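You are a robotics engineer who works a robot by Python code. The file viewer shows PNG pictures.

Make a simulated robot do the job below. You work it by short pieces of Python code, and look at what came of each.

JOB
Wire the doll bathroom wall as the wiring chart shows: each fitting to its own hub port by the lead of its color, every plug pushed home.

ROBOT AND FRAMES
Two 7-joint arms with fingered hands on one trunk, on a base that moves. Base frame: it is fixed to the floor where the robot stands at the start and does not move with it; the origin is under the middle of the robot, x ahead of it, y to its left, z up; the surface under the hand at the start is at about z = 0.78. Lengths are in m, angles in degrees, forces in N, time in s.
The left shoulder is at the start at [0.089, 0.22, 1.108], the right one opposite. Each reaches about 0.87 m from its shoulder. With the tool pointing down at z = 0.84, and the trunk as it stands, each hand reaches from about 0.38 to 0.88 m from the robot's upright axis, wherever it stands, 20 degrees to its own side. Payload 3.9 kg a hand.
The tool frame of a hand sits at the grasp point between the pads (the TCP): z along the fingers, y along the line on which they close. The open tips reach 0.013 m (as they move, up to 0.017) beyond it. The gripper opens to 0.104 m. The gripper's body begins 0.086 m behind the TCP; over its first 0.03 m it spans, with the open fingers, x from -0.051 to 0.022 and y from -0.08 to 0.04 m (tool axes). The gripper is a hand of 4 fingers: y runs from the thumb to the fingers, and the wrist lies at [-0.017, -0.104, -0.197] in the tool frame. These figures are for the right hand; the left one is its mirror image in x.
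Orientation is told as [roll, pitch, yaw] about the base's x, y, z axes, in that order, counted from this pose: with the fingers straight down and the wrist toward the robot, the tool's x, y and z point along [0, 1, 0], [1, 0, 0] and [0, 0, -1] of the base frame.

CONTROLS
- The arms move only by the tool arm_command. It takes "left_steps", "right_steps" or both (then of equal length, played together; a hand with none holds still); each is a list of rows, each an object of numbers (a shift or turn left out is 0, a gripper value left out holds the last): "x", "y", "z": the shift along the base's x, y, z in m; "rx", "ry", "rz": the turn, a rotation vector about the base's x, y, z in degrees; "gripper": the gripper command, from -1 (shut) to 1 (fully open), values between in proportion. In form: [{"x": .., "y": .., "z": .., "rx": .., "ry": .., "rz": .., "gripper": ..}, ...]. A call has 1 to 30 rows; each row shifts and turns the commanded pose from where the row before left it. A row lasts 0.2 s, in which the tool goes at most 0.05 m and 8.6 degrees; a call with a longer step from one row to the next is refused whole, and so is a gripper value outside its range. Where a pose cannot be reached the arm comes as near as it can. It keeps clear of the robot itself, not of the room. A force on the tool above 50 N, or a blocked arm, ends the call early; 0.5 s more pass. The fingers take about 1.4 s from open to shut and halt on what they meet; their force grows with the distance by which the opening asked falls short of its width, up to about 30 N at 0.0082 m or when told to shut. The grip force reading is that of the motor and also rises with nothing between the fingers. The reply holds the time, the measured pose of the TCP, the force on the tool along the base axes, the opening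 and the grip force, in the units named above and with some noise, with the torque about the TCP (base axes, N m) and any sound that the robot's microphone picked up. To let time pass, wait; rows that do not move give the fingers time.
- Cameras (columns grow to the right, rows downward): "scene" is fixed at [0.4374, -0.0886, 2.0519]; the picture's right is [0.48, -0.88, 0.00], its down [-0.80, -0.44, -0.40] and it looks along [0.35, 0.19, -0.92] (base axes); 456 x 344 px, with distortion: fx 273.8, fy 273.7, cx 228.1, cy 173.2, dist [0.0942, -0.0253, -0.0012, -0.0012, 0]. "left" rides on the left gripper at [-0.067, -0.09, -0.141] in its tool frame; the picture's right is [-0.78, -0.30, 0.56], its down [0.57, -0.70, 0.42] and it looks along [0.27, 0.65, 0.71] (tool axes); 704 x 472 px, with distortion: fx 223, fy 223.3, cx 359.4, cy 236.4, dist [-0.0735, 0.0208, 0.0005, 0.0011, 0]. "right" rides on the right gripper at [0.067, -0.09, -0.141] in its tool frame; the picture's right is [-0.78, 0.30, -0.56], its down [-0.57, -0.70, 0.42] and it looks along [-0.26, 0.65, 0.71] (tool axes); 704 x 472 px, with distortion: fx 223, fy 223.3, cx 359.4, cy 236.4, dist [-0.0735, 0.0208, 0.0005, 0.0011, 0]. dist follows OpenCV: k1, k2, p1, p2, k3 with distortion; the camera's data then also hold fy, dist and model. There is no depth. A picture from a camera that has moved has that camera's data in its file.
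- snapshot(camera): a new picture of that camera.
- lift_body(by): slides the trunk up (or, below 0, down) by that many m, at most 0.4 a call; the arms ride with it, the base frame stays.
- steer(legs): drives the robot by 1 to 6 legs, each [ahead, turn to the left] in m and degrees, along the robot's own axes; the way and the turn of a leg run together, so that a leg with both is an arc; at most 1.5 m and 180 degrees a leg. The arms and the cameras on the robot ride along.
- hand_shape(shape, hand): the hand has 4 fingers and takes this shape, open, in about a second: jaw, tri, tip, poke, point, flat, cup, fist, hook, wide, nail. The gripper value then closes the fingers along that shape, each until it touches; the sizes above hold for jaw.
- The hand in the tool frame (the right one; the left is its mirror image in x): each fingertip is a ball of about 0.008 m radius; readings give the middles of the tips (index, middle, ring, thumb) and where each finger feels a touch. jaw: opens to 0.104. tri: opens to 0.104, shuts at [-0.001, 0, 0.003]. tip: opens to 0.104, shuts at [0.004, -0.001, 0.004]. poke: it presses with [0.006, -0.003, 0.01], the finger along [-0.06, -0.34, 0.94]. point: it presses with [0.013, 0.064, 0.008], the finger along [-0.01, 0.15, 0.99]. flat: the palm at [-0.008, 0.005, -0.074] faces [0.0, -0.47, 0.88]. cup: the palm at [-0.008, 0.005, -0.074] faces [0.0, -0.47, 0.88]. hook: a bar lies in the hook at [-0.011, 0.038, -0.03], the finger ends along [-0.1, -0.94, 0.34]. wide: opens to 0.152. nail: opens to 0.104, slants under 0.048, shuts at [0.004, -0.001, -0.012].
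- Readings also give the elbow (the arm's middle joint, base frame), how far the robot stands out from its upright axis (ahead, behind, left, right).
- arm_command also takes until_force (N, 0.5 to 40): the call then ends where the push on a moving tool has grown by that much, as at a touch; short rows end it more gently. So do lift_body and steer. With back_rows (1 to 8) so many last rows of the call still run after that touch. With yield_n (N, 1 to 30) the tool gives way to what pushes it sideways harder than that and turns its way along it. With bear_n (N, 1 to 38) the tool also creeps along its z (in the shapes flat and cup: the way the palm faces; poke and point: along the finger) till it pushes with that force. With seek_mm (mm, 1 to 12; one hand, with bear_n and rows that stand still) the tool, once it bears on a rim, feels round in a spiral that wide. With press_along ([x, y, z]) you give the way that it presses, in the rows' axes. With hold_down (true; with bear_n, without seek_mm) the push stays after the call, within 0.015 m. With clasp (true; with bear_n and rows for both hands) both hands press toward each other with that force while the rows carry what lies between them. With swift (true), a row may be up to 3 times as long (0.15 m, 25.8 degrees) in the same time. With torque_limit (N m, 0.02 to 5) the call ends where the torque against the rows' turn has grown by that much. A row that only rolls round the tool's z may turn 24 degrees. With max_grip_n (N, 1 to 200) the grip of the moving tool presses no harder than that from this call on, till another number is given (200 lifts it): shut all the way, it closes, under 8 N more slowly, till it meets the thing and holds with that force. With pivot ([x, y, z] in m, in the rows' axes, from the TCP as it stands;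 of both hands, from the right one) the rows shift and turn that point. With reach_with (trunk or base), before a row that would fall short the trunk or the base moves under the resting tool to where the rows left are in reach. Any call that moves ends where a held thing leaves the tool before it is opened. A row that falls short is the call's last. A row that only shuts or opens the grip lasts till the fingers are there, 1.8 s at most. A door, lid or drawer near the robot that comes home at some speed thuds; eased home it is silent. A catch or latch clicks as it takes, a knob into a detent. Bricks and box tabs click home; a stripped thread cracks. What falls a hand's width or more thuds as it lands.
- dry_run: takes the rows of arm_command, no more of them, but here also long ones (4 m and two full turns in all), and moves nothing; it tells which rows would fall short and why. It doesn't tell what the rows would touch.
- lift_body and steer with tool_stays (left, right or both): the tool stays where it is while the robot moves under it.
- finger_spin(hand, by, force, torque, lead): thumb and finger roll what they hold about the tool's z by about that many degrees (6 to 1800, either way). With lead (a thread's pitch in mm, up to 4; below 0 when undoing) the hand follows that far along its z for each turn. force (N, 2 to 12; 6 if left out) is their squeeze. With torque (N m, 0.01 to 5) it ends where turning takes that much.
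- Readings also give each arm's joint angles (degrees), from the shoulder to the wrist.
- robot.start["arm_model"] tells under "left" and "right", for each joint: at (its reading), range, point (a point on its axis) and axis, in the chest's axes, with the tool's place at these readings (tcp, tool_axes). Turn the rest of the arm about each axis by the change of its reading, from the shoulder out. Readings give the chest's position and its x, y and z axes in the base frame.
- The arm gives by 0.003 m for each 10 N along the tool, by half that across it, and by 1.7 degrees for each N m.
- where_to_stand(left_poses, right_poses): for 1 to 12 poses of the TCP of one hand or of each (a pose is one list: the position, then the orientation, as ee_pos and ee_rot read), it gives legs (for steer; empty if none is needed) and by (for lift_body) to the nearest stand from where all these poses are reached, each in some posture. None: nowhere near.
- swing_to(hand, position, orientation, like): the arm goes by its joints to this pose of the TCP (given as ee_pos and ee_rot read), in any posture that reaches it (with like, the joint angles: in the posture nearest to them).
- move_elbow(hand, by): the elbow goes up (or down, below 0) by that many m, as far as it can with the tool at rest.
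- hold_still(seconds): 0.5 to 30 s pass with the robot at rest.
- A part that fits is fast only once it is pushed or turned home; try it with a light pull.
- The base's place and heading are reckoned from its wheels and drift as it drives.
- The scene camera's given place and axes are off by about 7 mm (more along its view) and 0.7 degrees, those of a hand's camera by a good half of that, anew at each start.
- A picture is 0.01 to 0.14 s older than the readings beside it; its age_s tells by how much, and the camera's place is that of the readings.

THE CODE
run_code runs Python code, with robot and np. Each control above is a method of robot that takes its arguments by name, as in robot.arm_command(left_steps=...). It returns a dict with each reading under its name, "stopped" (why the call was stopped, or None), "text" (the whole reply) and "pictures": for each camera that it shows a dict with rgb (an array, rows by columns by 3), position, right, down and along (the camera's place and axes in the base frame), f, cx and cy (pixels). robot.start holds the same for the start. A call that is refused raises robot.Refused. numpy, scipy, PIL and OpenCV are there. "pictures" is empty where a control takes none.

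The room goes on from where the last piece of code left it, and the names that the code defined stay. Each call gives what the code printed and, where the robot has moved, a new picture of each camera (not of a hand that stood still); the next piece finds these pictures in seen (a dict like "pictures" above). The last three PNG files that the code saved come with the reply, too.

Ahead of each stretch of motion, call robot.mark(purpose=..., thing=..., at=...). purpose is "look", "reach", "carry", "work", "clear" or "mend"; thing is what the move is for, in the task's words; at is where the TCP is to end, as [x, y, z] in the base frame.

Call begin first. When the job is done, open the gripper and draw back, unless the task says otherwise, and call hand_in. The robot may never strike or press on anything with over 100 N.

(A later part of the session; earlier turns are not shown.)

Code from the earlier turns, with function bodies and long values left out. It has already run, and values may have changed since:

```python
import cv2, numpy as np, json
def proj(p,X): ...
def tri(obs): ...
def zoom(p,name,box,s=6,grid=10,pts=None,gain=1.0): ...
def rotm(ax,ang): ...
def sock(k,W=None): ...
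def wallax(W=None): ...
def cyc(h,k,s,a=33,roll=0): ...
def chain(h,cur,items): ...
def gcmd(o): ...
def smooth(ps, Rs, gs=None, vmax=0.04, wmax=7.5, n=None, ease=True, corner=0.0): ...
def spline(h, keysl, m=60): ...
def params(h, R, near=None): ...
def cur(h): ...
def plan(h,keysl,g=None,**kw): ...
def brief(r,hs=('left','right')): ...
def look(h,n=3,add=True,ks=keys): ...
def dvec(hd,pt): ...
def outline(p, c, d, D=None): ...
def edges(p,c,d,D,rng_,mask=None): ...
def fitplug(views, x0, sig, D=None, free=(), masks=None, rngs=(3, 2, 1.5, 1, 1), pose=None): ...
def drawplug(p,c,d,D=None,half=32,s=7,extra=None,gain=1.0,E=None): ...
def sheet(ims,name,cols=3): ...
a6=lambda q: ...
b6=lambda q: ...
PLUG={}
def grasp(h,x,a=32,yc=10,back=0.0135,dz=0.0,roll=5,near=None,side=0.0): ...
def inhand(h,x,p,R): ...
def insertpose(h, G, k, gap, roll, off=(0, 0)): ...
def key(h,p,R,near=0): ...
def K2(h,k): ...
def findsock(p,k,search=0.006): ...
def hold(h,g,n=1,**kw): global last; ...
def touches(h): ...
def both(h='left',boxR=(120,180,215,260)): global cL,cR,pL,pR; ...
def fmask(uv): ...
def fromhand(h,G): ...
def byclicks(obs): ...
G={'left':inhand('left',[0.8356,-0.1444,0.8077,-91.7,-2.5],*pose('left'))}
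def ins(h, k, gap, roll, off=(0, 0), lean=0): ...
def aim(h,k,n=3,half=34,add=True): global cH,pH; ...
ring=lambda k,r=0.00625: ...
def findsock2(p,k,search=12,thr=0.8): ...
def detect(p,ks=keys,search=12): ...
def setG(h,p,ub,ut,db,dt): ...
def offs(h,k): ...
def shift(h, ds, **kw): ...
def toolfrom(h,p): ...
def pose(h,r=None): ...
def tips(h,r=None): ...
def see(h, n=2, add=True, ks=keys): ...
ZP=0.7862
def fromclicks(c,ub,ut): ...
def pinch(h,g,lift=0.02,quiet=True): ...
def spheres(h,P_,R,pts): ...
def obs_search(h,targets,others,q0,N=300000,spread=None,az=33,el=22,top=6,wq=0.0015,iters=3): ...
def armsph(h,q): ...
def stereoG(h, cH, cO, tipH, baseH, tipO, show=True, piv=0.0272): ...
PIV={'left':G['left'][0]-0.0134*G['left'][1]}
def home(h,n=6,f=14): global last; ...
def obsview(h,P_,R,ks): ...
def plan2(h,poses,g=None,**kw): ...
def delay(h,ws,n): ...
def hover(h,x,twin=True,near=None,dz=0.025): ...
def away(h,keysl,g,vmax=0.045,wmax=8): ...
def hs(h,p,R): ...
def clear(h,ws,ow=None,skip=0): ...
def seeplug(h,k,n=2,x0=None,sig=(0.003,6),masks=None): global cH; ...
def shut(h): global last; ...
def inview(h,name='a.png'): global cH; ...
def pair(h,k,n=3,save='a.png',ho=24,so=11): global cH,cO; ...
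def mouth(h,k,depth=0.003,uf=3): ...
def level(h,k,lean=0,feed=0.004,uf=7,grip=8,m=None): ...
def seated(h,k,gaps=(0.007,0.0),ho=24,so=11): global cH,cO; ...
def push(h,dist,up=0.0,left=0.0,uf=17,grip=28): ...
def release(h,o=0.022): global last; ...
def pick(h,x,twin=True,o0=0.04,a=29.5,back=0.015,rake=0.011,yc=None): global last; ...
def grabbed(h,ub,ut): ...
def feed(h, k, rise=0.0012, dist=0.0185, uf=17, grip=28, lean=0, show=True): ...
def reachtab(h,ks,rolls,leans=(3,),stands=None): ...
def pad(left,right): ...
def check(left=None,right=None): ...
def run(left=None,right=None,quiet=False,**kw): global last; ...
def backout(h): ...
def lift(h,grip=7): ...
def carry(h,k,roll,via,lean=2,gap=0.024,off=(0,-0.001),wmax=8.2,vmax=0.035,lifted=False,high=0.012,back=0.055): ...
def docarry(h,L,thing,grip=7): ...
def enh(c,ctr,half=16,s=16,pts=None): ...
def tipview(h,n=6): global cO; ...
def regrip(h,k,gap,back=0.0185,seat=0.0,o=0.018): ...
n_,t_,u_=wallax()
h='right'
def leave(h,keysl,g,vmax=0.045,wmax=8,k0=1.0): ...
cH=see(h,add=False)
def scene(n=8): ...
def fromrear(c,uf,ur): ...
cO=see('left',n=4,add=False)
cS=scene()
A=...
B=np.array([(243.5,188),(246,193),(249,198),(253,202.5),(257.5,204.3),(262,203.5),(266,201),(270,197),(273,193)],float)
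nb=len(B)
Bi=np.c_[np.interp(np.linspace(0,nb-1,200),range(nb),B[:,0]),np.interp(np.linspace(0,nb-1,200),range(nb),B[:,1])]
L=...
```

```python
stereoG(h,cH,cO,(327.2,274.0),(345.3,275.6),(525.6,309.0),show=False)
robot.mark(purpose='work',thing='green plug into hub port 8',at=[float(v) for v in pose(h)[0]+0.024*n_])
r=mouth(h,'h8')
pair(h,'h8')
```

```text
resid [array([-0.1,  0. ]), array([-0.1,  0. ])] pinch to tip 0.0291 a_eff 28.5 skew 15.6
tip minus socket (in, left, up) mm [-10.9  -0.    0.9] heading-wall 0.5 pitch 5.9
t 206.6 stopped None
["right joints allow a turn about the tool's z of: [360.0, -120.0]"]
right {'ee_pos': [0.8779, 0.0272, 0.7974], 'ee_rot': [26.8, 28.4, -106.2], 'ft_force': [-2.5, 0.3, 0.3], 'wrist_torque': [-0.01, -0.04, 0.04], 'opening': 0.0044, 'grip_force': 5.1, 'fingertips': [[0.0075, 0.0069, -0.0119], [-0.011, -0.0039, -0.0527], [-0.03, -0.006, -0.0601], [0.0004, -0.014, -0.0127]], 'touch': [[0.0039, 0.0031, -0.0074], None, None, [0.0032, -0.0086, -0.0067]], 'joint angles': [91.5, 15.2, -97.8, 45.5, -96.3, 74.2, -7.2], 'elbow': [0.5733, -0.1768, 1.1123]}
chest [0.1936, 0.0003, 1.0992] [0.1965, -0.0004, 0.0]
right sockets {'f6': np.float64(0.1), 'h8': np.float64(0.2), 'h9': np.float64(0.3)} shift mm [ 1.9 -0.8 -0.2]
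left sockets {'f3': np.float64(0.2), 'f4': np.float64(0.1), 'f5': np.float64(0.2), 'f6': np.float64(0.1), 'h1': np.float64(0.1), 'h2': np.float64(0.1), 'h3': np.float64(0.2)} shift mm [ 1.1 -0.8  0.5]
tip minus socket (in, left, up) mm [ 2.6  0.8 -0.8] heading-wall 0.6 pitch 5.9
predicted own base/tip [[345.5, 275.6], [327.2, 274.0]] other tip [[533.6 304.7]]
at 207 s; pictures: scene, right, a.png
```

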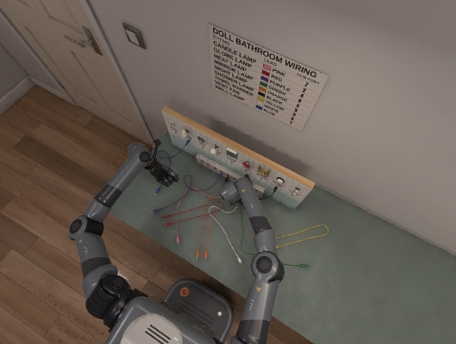

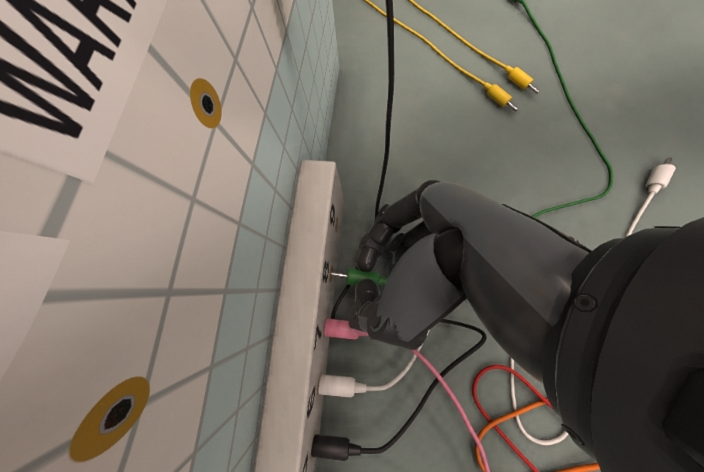

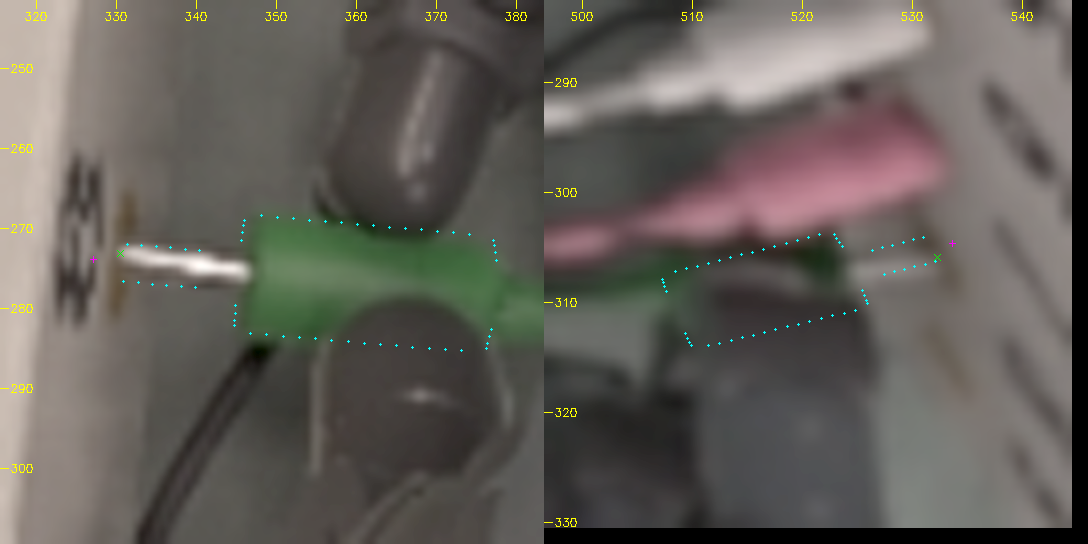

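```python
def feed(h,k,rise=0.0012,dist=0.0205,uf=19,grip=30,lean=0,show=True,side=0.0025,yaw=0):
    # level the plug about its tip, let the grip firm up, push home
    n,t,u=wallax();p,R=pose(h);x=fromhand(h,G[h]);d=dvec(x[3],x[4]);pv=p+R@PIV[h]
    hu=-R[:,2]-n*(-R[:,2]@n);hu/=np.linalg.norm(hu)
    th=-R[:,1]-n*(-R[:,1]@n);th-=hu*(th@hu);th/=np.linalg.norm(th)
    v=pv-sock(k);off=-(v-n*(v@n))+rise*hu;ang=np.degrees(np.arccos(d@n));m=int(np.clip(np.ceil(max(ang,lean,yaw)/3.5),2,7))
    ax=np.cross(hu,n);ay=np.cross(th,n);ws=[];L0=np.linalg.norm(v)
    for f in np.linspace(0,1,m+1)[1:]:
        lat=(v-n*(v@n))+f*off;Lf=L0-0.003*(0.2+0.8*f);Q=rotm(ax,-np.radians(lean*f))@rotm(ay,np.radians(yaw*f))
        ws.append((sock(k)+lat-n*np.sqrt(Lf**2-lat@lat)-Q@R@PIV[h],Q@R,-1))
    print('angle',round(ang,1),'off',(off*1e3).round(1))
    p1,R1=ws[-1][:2];clear(h,[(p1+(L0-0.003-0.013)*n+side*th,R1)])
    if ang>7:
        r=run(**{h:ws},until_force=8,max_grip_n=8,quiet=True);print(r['stopped'],r[h+'_ft_force'],r[h+'_grip_force'])
        if r['stopped']: return r
        ws=[];p1,R1=pose(h)
    ws+=[(p1+s*n+f*side*th,R1,-1) for s,f in ((0.0007,0.15),(0.0015,0.35),(0.003,0.6))]+[(p1+s*n+side*th,R1,-1) for s in np.linspace(0.003,dist-0.003,5)[1:]]
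    r=run(**{h:ws},until_force=uf,max_grip_n=grip);touches(h)
    if show: seated(h,k,(0.0,))
    return r
r=feed(h,'h8',lean=2)
```

```text
angle 5.9 off [0.  0.8 4.8]
right clearance wall/lamps/table/other [-0.001  0.005  0.015  0.199] at rows [0 0 0 0]
t 208.9 stopped None
["right joints allow a turn about the tool's z of: [360.0, -120.0]", 'heard: snap']
right {'ee_pos': [0.894, 0.0275, 0.8046], 'ee_rot': [28.8, 28.8, -106.4], 'ft_force': [-12.6, -3.9, -1.0], 'wrist_torque': [0.02, -0.06, -0.1], 'opening': 0.0002, 'grip_force': 29.7, 'fingertips': [[0.0084, 0.0082, -0.0102], [-0.0108, -0.0022, -0.0579], [-0.0301, -0.0048, -0.0638], [-0.0048, -0.0103, -0.0147]], 'touch': [[0.0051, 0.0043, -0.0046], None, None, [-0.0019, -0.005, -0.008]], 'joint angles': [91.4, 12.5, -97.7, 39.6, -96.7, 73.7, -8.6], 'elbow': [0.5692, -0.1653, 1.1081]}
chest [0.1936, -0.0003, 1.0982] [0.1965, -0.0004, 0.0]
tips [[0.8926, 0.0139, 0.812], [0.8843, 0.0345, 0.8188]]
touch 0 [0.8942 0.0203 0.8082]
touch 3 [0.8891 0.0304 0.8123]
right sockets {'f5': np.float64(0.1), 'f6': np.float64(0.1)} shift mm [-0.  -0.2  2. ]
left sockets {'f3': np.float64(0.2), 'f4': np.float64(0.1), 'f5': np.float64(0.1), 'f6': np.float64(0.0), 'h1': np.float64(0.2), 'h2': np.float64(0.2), 'h3': np.float64(0.2)} shift mm [ 0.6 -0.  -0.2]
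pinch minus socket [-9.6 -1.6  1.7]
at 209 s; pictures: scene, right, a.png
```

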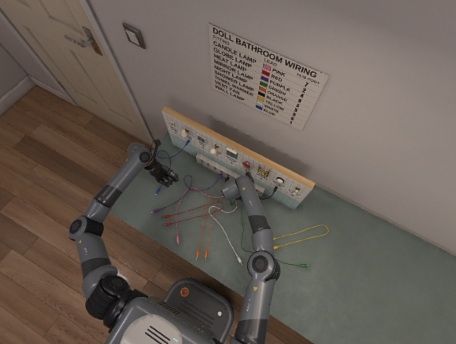

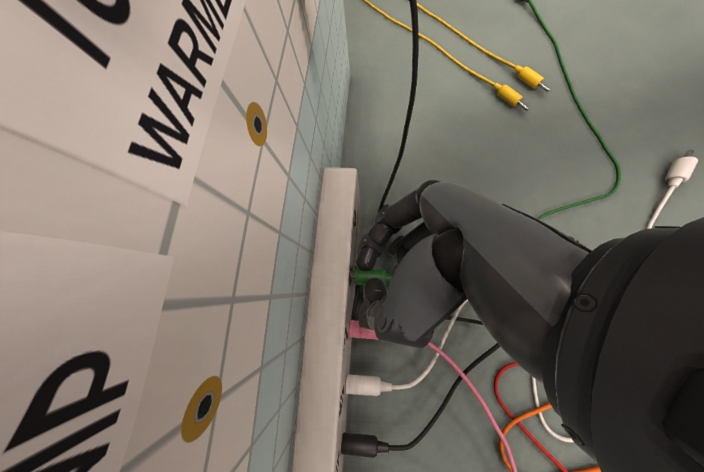

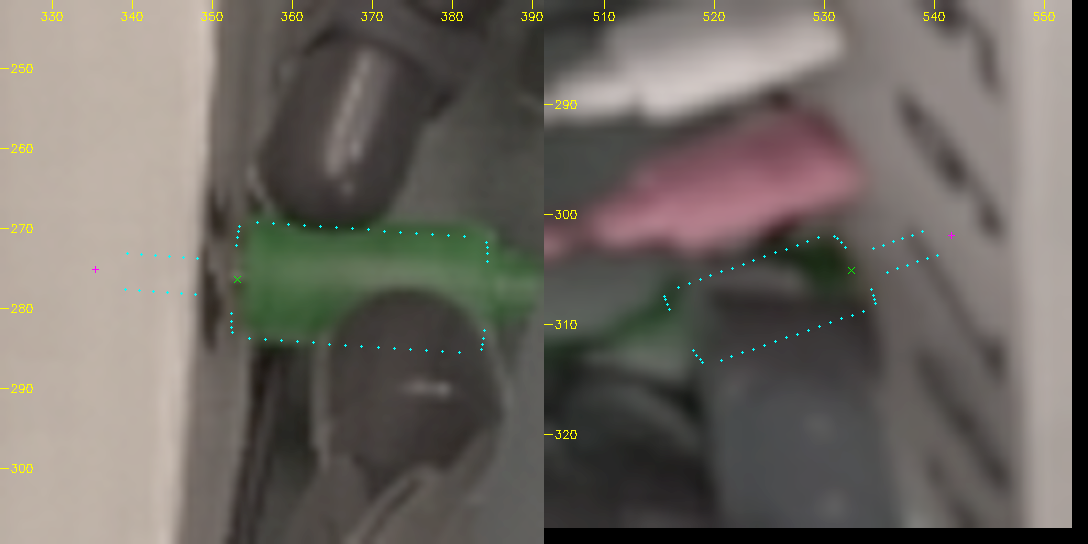

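```python
def flush(h,ks,n=6,name='a.png',half=16,s=12):
    global cH
    cH=see(h,n=n,add=False);sheet([drawplug(cH,sock(k),n_,half=half,s=s,gain=1.7) for k in ks],name,cols=4)
flush(h,('h8','h7','h6','h5'))
zoom(cH,'b.png',(335,255,385,345),11,gain=1.8,grid=5);
```

```text
right sockets {'f5': np.float64(0.1), 'f6': np.float64(0.1)} shift mm [-0.  -0.2  2. ]
at 209 s; pictures: a.png, b.png
```

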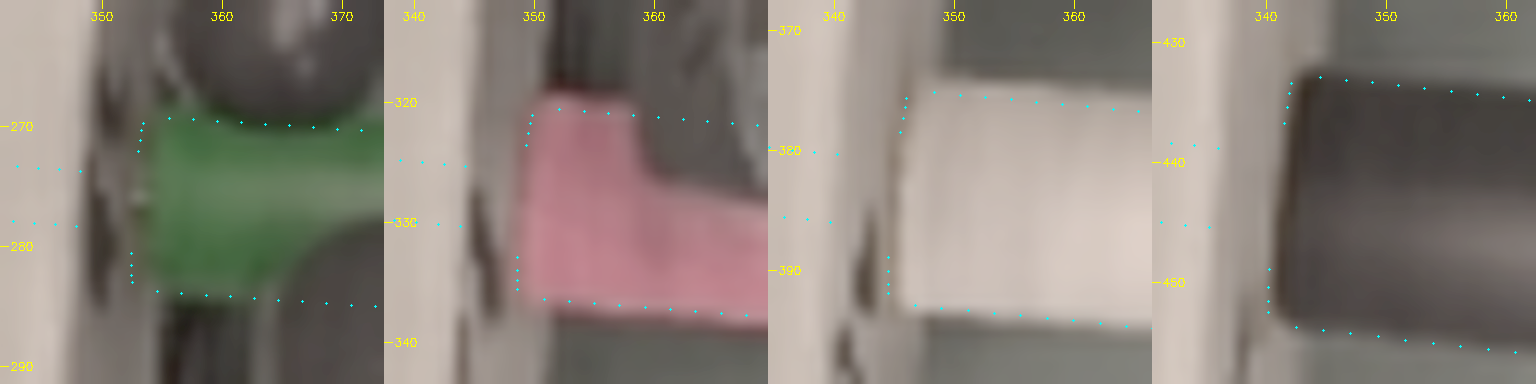

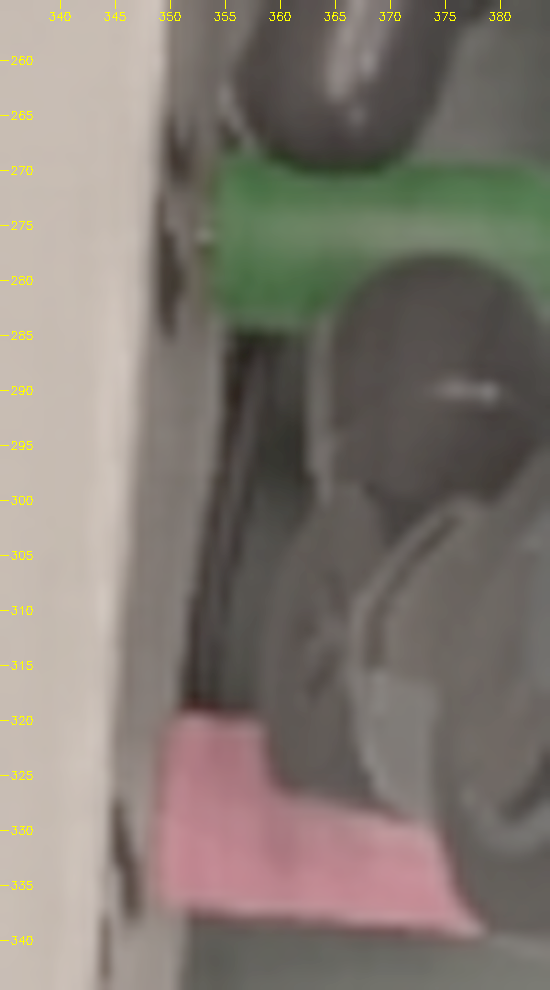

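```python
p,R=pose(h)
r=run(right=[(p+a*n_+b*t_,R,-1) for a,b in ((0.0015,0.0005),(0.0035,0.0005))],until_force=8,max_grip_n=30);touches(h)
flush(h,('h8','h7','h6','h5'))
```

```text
t 210.2 stopped stopped in row 2 (right hand): the force on the tool changed by as much as was asked; the commanded pose now lies on the row's line, as far along as the tool got
["right joints allow a turn about the tool's z of: [360.0, -120.0]", "stopped in row 2 (right hand): the force on the tool changed by as much as was asked; the commanded pose now lies on the row's line, as far along as the tool got"]
right {'ee_pos': [0.894, 0.0276, 0.8046], 'ee_rot': [28.7, 28.8, -106.8], 'ft_force': [-6.9, -3.5, 1.7], 'wrist_torque': [0.02, -0.01, -0.13], 'opening': 0.0001, 'grip_force': 29.5, 'fingertips': [[0.0084, 0.0082, -0.0102], [-0.0108, -0.0022, -0.0579], [-0.0301, -0.0048, -0.0638], [-0.0048, -0.0103, -0.0147]], 'touch': [[0.0048, 0.0043, -0.0048], None, None, [-0.0016, -0.0048, -0.0077]], 'joint angles': [91.4, 12.4, -97.6, 39.5, -96.7, 74.0, -8.3], 'elbow': [0.573, -0.1661, 1.1067]}
chest [0.1937, -0.0012, 1.0986] [0.1967, -0.0004, 0.0]
tips [[0.8925, 0.014, 0.812], [0.8843, 0.0346, 0.8188]]
touch 0 [0.8938 0.0204 0.8082]
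touch 3 [0.8895 0.0303 0.8122]
right sockets {'f5': np.float64(0.1), 'f6': np.float64(0.1)} shift mm [ 0.4 -0.4  1. ]
at 210 s; pictures: scene, a.png
```

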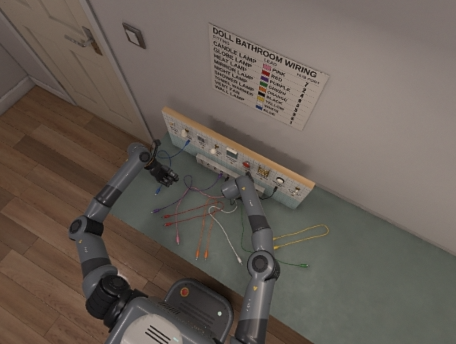

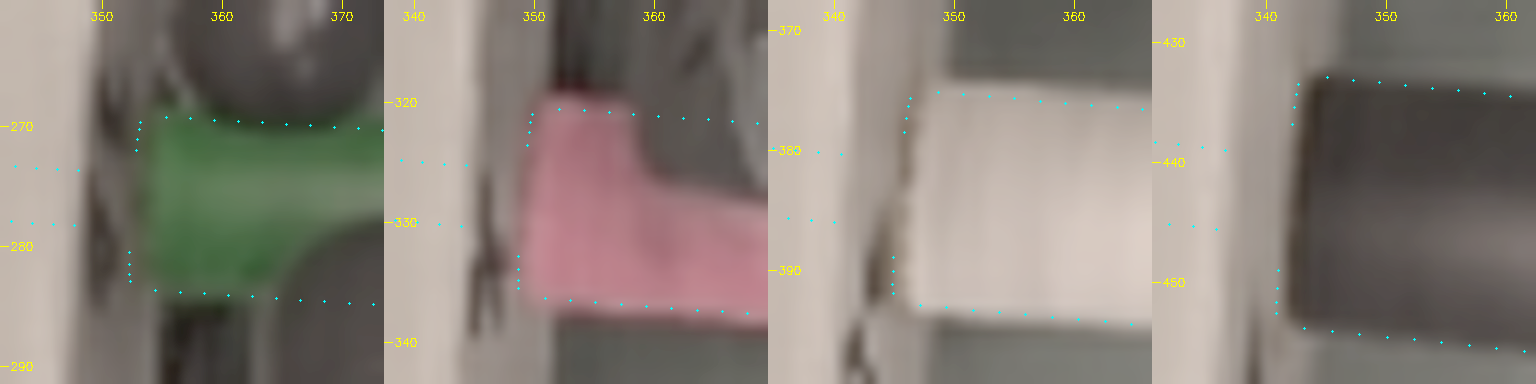

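```python
robot.mark(purpose='clear',thing='green plug in hub port 8',at=[float(v) for v in pose(h)[0]])
release(h)
flush(h,('h8','h7','h6','h5'))
for k in ('yellow1','yellow2','wh1'):
    x0=np.array(PLUG[k],float);x0[2]=ZP;x0[4]=0
    print(k,proj(cH,x0[:3]).round(1))
cS=scene();zoom(cS,'b.png',(220,180,340,290),8,gain=1.4);
```

```text
None 0.023 [0.8, -0.3, 0.4] None []
right sockets {'f5': np.float64(0.2), 'f6': np.float64(0.2), 'h6': np.float64(0.1)} shift mm [-0.2 -0.7  0.8]
yellow1 [[515.9 100.8]]
yellow2 [[536.6  82.9]]
wh1 [[679.  158.2]]
at 211 s; pictures: scene, right, a.png, b.png
```

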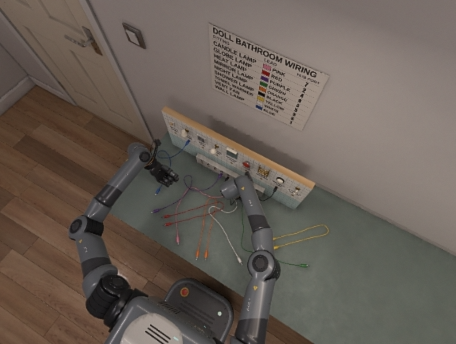

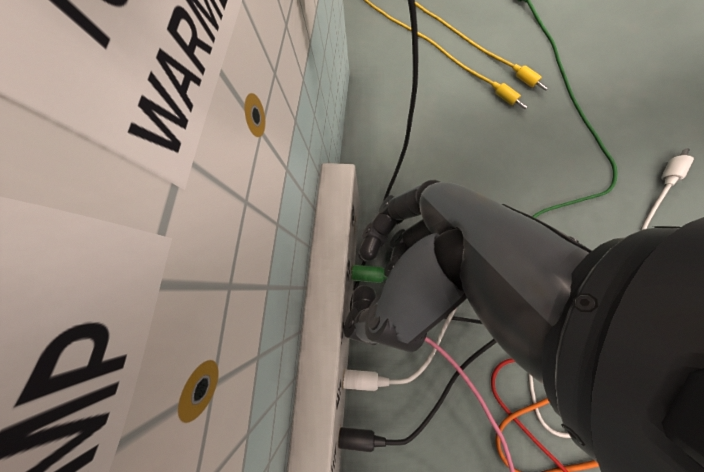

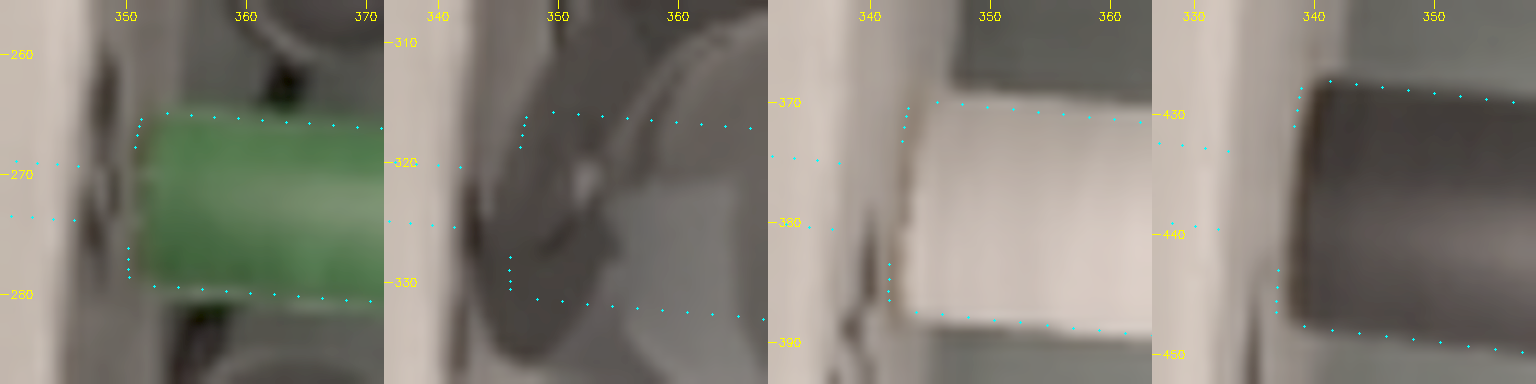

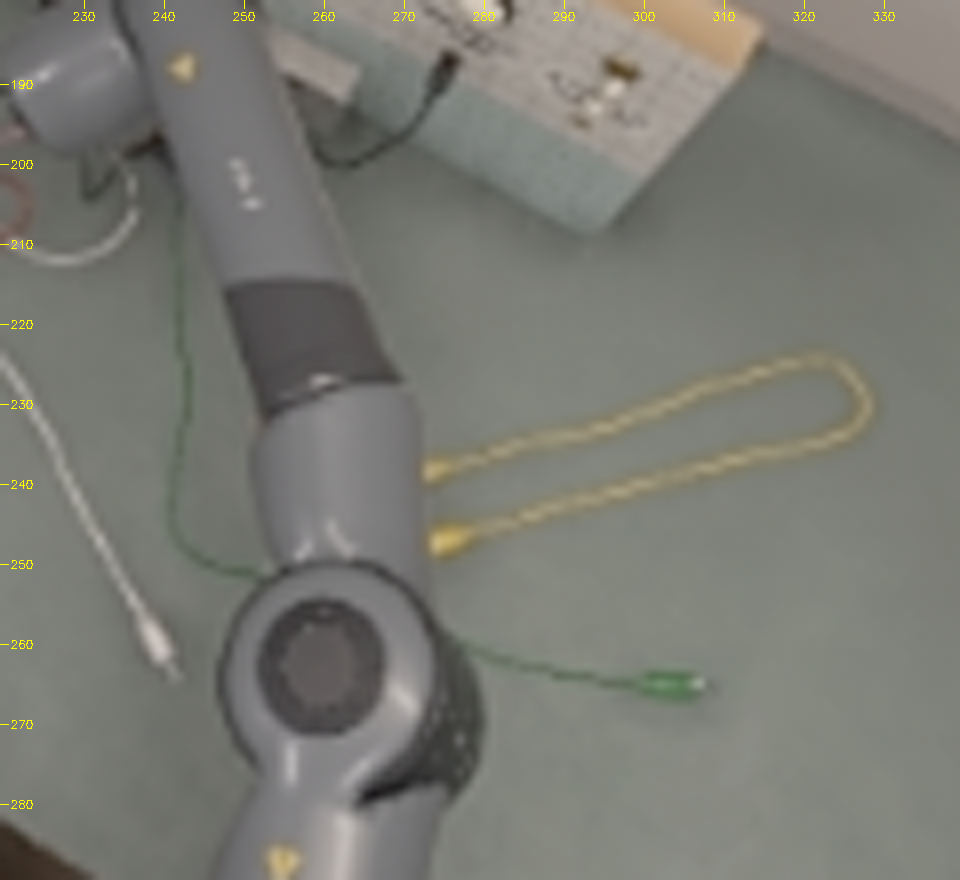

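```python
PLUG['green2']=fromrear(cS,(306.2,265.1),(299.5,265.0));print(PLUG['green2'])
hv=hover(h,PLUG['yellow2'],near=-230);print(hv,cur(h))
L=away(h,[(np.array([0.76,-0.02,0.90]),-60,29,20),(np.array([0.70,-0.13,0.89]),-150,29,8),(hv[0]+[0,0,0.035],-215,29.5,3),hv],0.04)
print(len(L),check(right=L));clear(h,L,skip=0)
```

```text
[  0.71031494  -0.35156693   0.7862     -61.73713881   0.        ]
(array([ 0.70638152, -0.20870638,  0.80215566]), np.float64(-231.01736994523827), 29.5, 3) (array([0.89280765, 0.02948776, 0.80435925]), np.float64(-16.263288951251457), np.float64(28.525296802219433), np.float64(28.645255467468605))
29 every row is in reach
right clearance wall/lamps/table/other [ 0.012 -0.017  0.025  0.209] at rows [ 0 17 28  0]
at 211 s; pictures: scene
```

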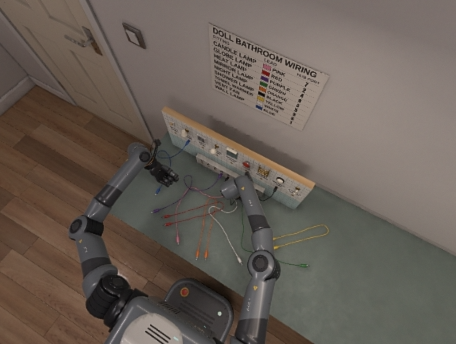

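```python
L=away(h,[(np.array([0.73,-0.03,0.89]),-60,29,20),(np.array([0.64,-0.15,0.87]),-150,29,8),(hv[0]+[-0.015,0,0.03],-213,29.5,3),hv],0.04)
print(len(L),check(right=L));clear(h,L,skip=0);clear(h,L,skip=4)
```

```text
29 every row is in reach
right clearance wall/lamps/table/other [0.012 0.019 0.025 0.209] at rows [ 0  0 28  0]
right clearance wall/lamps/table/other [0.066 0.03  0.025 0.215] at rows [17 17 28  4]
at 211 s; pictures: scene
```

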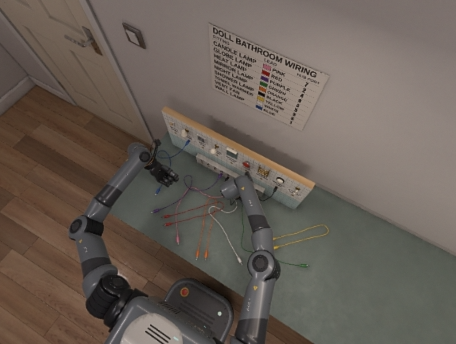

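```python
robot.mark(purpose='reach',thing='yellow lead plug',at=[float(v) for v in hv[0]])
r=run(right=L)
x=seeplug(h,'yellow2')
```

```text
t 217.8 stopped None
["right joints allow a turn about the tool's z of: [20.0, -100.0]"]
right {'ee_pos': [0.7066, -0.2094, 0.8033], 'ee_rot': [29.7, 3.0, 38.9], 'ft_force': [-0.2, 0.0, 0.9], 'wrist_torque': [-0.03, 0.0, 0.02], 'opening': 0.0394, 'grip_force': 0.2, 'fingertips': [[0.0102, 0.0269, -0.0119], [-0.0107, -0.0042, -0.0455], [-0.0305, -0.0077, -0.0539], [0.0006, -0.0277, -0.0124]], 'joint angles': [61.2, 81.9, -90.2, 92.3, -31.3, 41.3, 135.6], 'elbow': [0.4148, -0.479, 1.1132]}
chest [0.1949, 0.0014, 1.098] [0.1965, -0.0004, 0.0]
right sockets {'f6': np.float64(0.1), 'f8': np.float64(0.2), 'h1': np.float64(0.1), 'h2': np.float64(0.1), 'h9': np.float64(0.1)} shift mm [-0.9 -0.8  1.7]
yellow2 [ 7.047000e-01 -1.921000e-01  7.862000e-01  1.337245e+02 -2.400000e-03] [1.000e-04 1.000e-04 5.519e-01] moved mm [1.1 0.6]
at 218 s; pictures: scene, right, a.png
```

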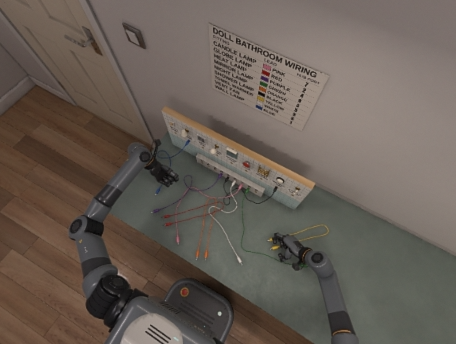

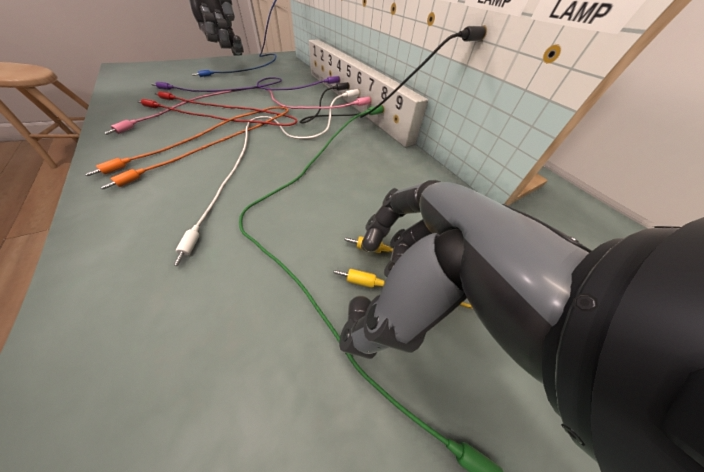

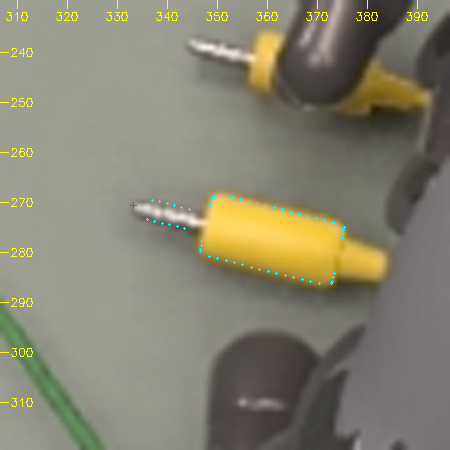

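```python
cW=cH
if pick(h,x,back=0.0165): shut(h)
inview(h)
cO=see('left',n=4,add=False)
sheet([zoom(cW,None,(290,20,500,140),5,gain=1.4),zoom(cO,None,(440,270,640,420),4,gain=1.5)],'b.png',cols=1)
zoom(cW,'c.png',(70,60,330,280),5,gain=1.3);
```

```text
None 0.0176
tips [[0.7204, -0.1979, 0.7903], [0.6985, -0.2245, 0.7884]]
touch 3 [ 0.7032 -0.2212  0.7797]
tips [[0.7201, -0.1984, 0.7894], [0.6964, -0.2245, 0.7885]]
touch 2 [ 0.7541 -0.2311  0.7796]
touch 3 [ 0.7016 -0.2223  0.7793]
t 223.1 stopped None
["right joints allow a turn about the tool's z of: [20.0, -110.0]"]
right {'ee_pos': [0.7079, -0.2098, 0.7755], 'ee_rot': [29.7, 3.2, 36.9], 'ft_force': [0.4, 0.1, 2.6], 'wrist_torque': [-0.01, -0.03, -0.02], 'opening': 0.0073, 'grip_force': 4.7, 'fingertips': [[0.0081, 0.0081, -0.0121], [-0.0104, -0.003, -0.0481], [-0.0295, -0.0066, -0.0566], [0.0017, -0.0149, -0.0136]], 'touch': [[0.0048, 0.0021, -0.01], None, None, [-0.0006, -0.0079, -0.0089]], 'joint angles': [58.4, 80.2, -90.3, 91.2, -30.5, 37.9, 134.3], 'elbow': [0.4168, -0.4757, 1.1007]}
chest [0.1948, 0.0016, 1.0979] [0.1965, -0.0004, 0.0]
tips [[0.7144, -0.2036, 0.7895], [0.6997, -0.2225, 0.789]]
touch 0 [ 0.7105 -0.2088  0.7864]
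touch 3 [ 0.7049 -0.2182  0.7834]
right sockets {'h1': np.float64(0.2), 'h2': np.float64(0.2), 'h9': np.float64(0.2)} shift mm [ 0.2 -0.2  0.2]
left sockets {'f3': np.float64(0.0), 'f4': np.float64(0.1), 'f5': np.float64(0.1), 'f6': np.float64(0.1), 'h1': np.float64(0.1), 'h2': np.float64(0.1), 'h3': np.float64(0.1)} shift mm [0.9 0.1 0.1]
at 223 s; pictures: scene, right, a.png, b.png, c.png
```

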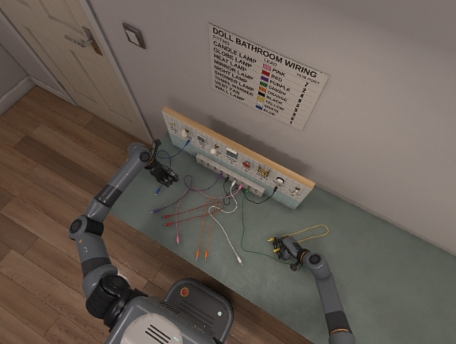

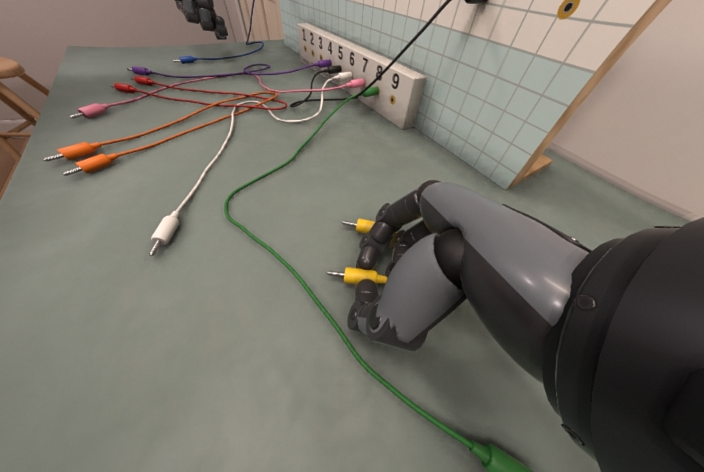

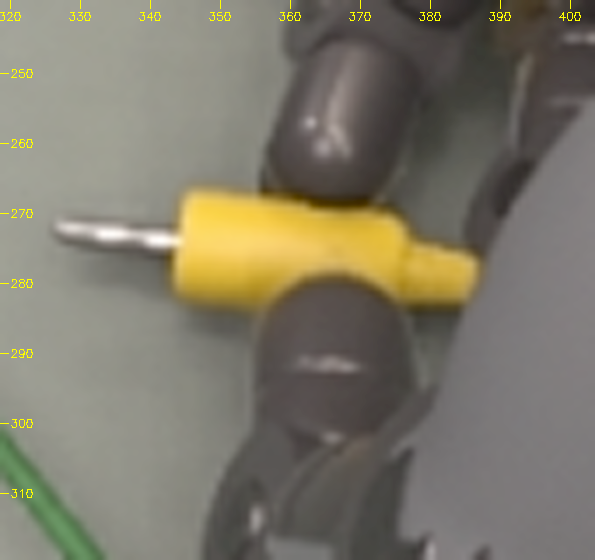

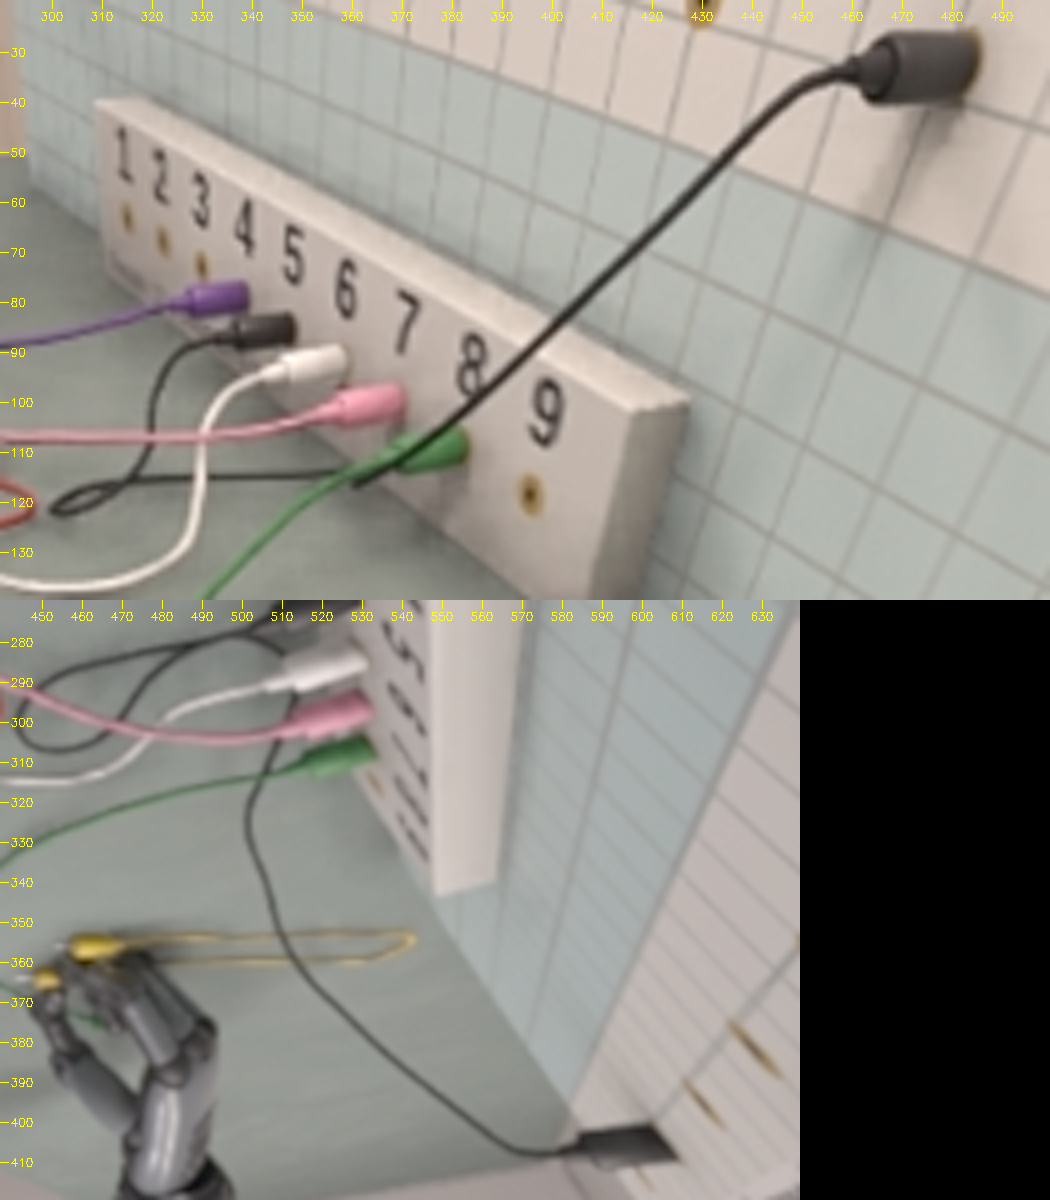

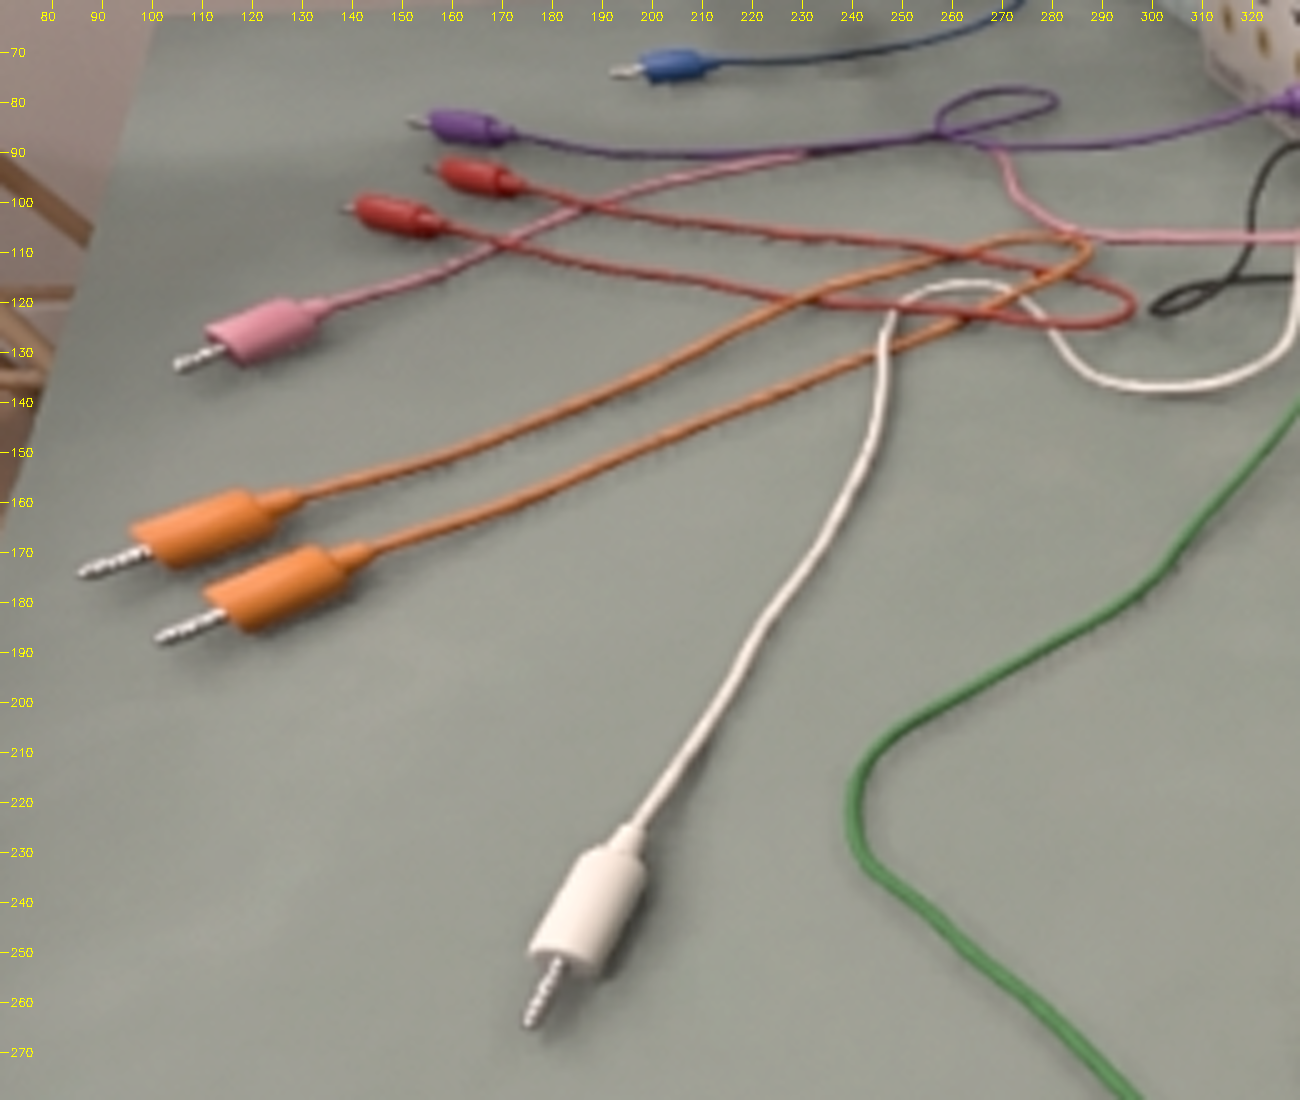

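```python
grabbed(h,(344.2,274.6),(326.2,272.3))
A=np.array([(511,302),(506,312),(501.5,324),(505,338),(510,352),(519,366),(540,386),(560,402),(575,408)],float)
B=np.array([(361,116.5),(368,112.5),(380,103),(400,85.5),(420,66),(440,46),(450,37.5),(458,34)],float)
nb=len(B);Bi=np.c_[np.interp(np.linspace(0,nb-1,200),range(nb),B[:,0]),np.interp(np.linspace(0,nb-1,200),range(nb),B[:,1])]
for a in A:
    res=[tri([(cO,a),(cW,b)]) for b in Bi];E=np.array([np.sum(np.abs(e)) for _,e in res]);i=E.argmin()
    print(a,np.round([(res[i][0]-sock('h9'))@v*1e3 for v in (n_,t_,u_)]).tolist(),round(E[i],1))
for k,(b,t) in dict(wh1=((181.6,251),(175,264.5)),or1=((99.3,169.5),(85.3,174.7)),or2=((114.5,182.3),(100.7,187.4)),pink1=((115,129.2),(104.3,133))).items():
    print(k,fromclicks(cW,b,t).round(4),np.round(PLUG[k],4))
for k,(f,r_) in dict(blue2=((197.5,73.4),(210,72.5)),pur2=((155.5,84.5),(168,85.7)),red1=((158,93.8),(170,95.6)),red2=((141,101.4),(154,104))).items():
    print(k,fromrear(cW,f,r_).round(4),np.round(PLUG[k],4))
```

```text
a_eff 30.3 skew 12.0 [ 0.016  -0.0071 -0.0019]
[511. 302.] [-26.0, 51.0, -11.0] 0.1
[506. 312.] [-39.0, 37.0, -5.0] 0.0
[501.5 324. ] [-53.0, 18.0, 4.0] 0.6
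[505. 338.] [-58.0, -4.0, 19.0] 0.0
[510. 352.] [-60.0, -25.0, 35.0] 0.0
[519. 366.] [-57.0, -43.0, 55.0] 0.0
[540. 386.] [-42.0, -62.0, 84.0] 0.1
[560. 402.] [-28.0, -73.0, 107.0] 0.0
[575. 408.] [-14.0, -77.0, 117.0] 0.0
wh1 [ 5.83400e-01 -9.29000e-02  7.86200e-01 -1.19669e+02  0.00000e+00] [ 5.824000e-01 -9.800000e-02  7.871000e-01 -1.220744e+02 -1.500000e-03]
or1 [ 5.13500e-01  8.80000e-02  7.86200e-01 -1.57447e+02  0.00000e+00] [ 5.145000e-01  8.430000e-02  7.862000e-01 -1.599264e+02 -8.000000e-03]
or2 [ 5.291000e-01  5.130000e-02  7.862000e-01 -1.643141e+02  0.000000e+00] [ 5.29900e-01  4.84000e-02  7.86200e-01 -1.57893e+02 -1.06000e-02]
pink1 [   0.5274    0.1953    0.7862 -149.9463    0.    ] [ 5.266000e-01  1.925000e-01  7.875000e-01 -1.434374e+02  7.000000e-04]
blue2 [  0.6736   0.4142   0.7862 171.0524   0.    ] [ 6.763000e-01  4.090000e-01  7.863000e-01 -1.572273e+02 -6.000000e-04]
pur2 [  0.59     0.3734   0.7862 142.1632   0.    ] [5.934000e-01 3.676000e-01 7.858000e-01 1.398826e+02 2.000000e-03]
red1 [  0.5908   0.3193   0.7862 135.4575   0.    ] [5.949000e-01 3.111000e-01 7.862000e-01 1.319811e+02 4.000000e-04]
red2 [  0.563    0.2926   0.7862 131.7091   0.    ] [5.665000e-01 2.842000e-01 7.866000e-01 1.330344e+02 2.900000e-03]
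at 223 s; pictures: none, as the robot has not moved
```

```python
L=carry(h,'h9',28,[(np.array([0.65,-0.16,0.87]),-165,29,8),(np.array([0.70,-0.05,0.90]),-80,29,18),(np.array([0.80,0.0,0.91]),-25,29,26)],lean=4,off=(0,0),high=0.07,back=0.008,vmax=0.032)
for w in L[-9:]: v=w[0]+w[1]@PIV[h]-sock('h9');print(np.round([v@n_*1e3,v@t_*1e3,v@u_*1e3]))
```

```text
33 every row is in reach
right clearance wall/lamps/table/other [0.027 0.026 0.011 0.235] at rows [32 12 32 23]
right clearance wall/lamps/table/other [0.001 0.011 0.011 0.24 ] at rows [0 0 0 0]
lens at home [ 0.882 -0.004  0.98 ]
[-155.  -18.  103.]
[-140.  -11.  104.]
[-125.   -4.  104.]
[-107.    1.  101.]
[-85.   4.  94.]
[-61.   1.  74.]
[-47.  -1.  45.]
[-42.  -2.  14.]
[-40.  -2.  -2.]
at 223 s; pictures: scene
```

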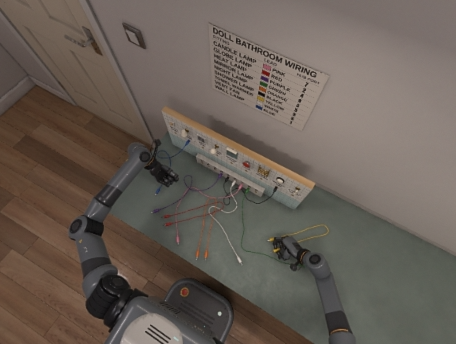

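```python
r=docarry(h,L,'yellow lead plug to hub port 9')
pair(h,'h9');tipview(h)
```

```text
t 230.6 stopped None
["right joints allow a turn about the tool's z of: [360.0, -110.0]"]
right {'ee_pos': [0.8619, -0.0104, 0.7987], 'ee_rot': [28.4, 27.8, -104.1], 'ft_force': [0.6, 0.1, -0.2], 'wrist_torque': [0.01, -0.03, -0.01], 'opening': 0.0038, 'grip_force': 3.6, 'fingertips': [[0.008, 0.0061, -0.0111], [-0.0099, -0.0035, -0.0565], [-0.0308, -0.0053, -0.064], [-0.0001, -0.0137, -0.0126]], 'touch': [[0.0045, 0.0024, -0.0059], None, None, [0.0041, -0.0084, -0.0069]], 'joint angles': [93.6, 24.9, -101.5, 60.1, -96.9, 71.5, -2.7], 'elbow': [0.5742, -0.222, 1.1312]}
chest [0.1936, -0.0, 1.0958] [0.1965, -0.0004, 0.0]
right sockets {'f6': np.float64(0.1), 'h9': np.float64(0.2)} shift mm [ 0.5 -1.  -0.2]
left sockets {'f3': np.float64(0.0), 'f4': np.float64(0.1), 'f5': np.float64(0.1), 'f6': np.float64(0.0), 'h1': np.float64(0.1), 'h2': np.float64(0.1), 'h3': np.float64(0.1)} shift mm [0.8 0.1 0.1]
tip minus socket (in, left, up) mm [-9.6 -1.7 -1.4] heading-wall -0.4 pitch 3.8
predicted own base/tip [[344.2, 274.6], [326.2, 272.3]] other tip [[527.  317.3]]
left sockets {'f3': np.float64(0.0), 'f4': np.float64(0.1), 'f5': np.float64(0.1), 'f6': np.float64(0.0), 'h1': np.float64(0.1), 'h2': np.float64(0.1), 'h3': np.float64(0.1)} shift mm [0.8 0.1 0.1]
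at 231 s; pictures: scene, right, a.png, b.png
```

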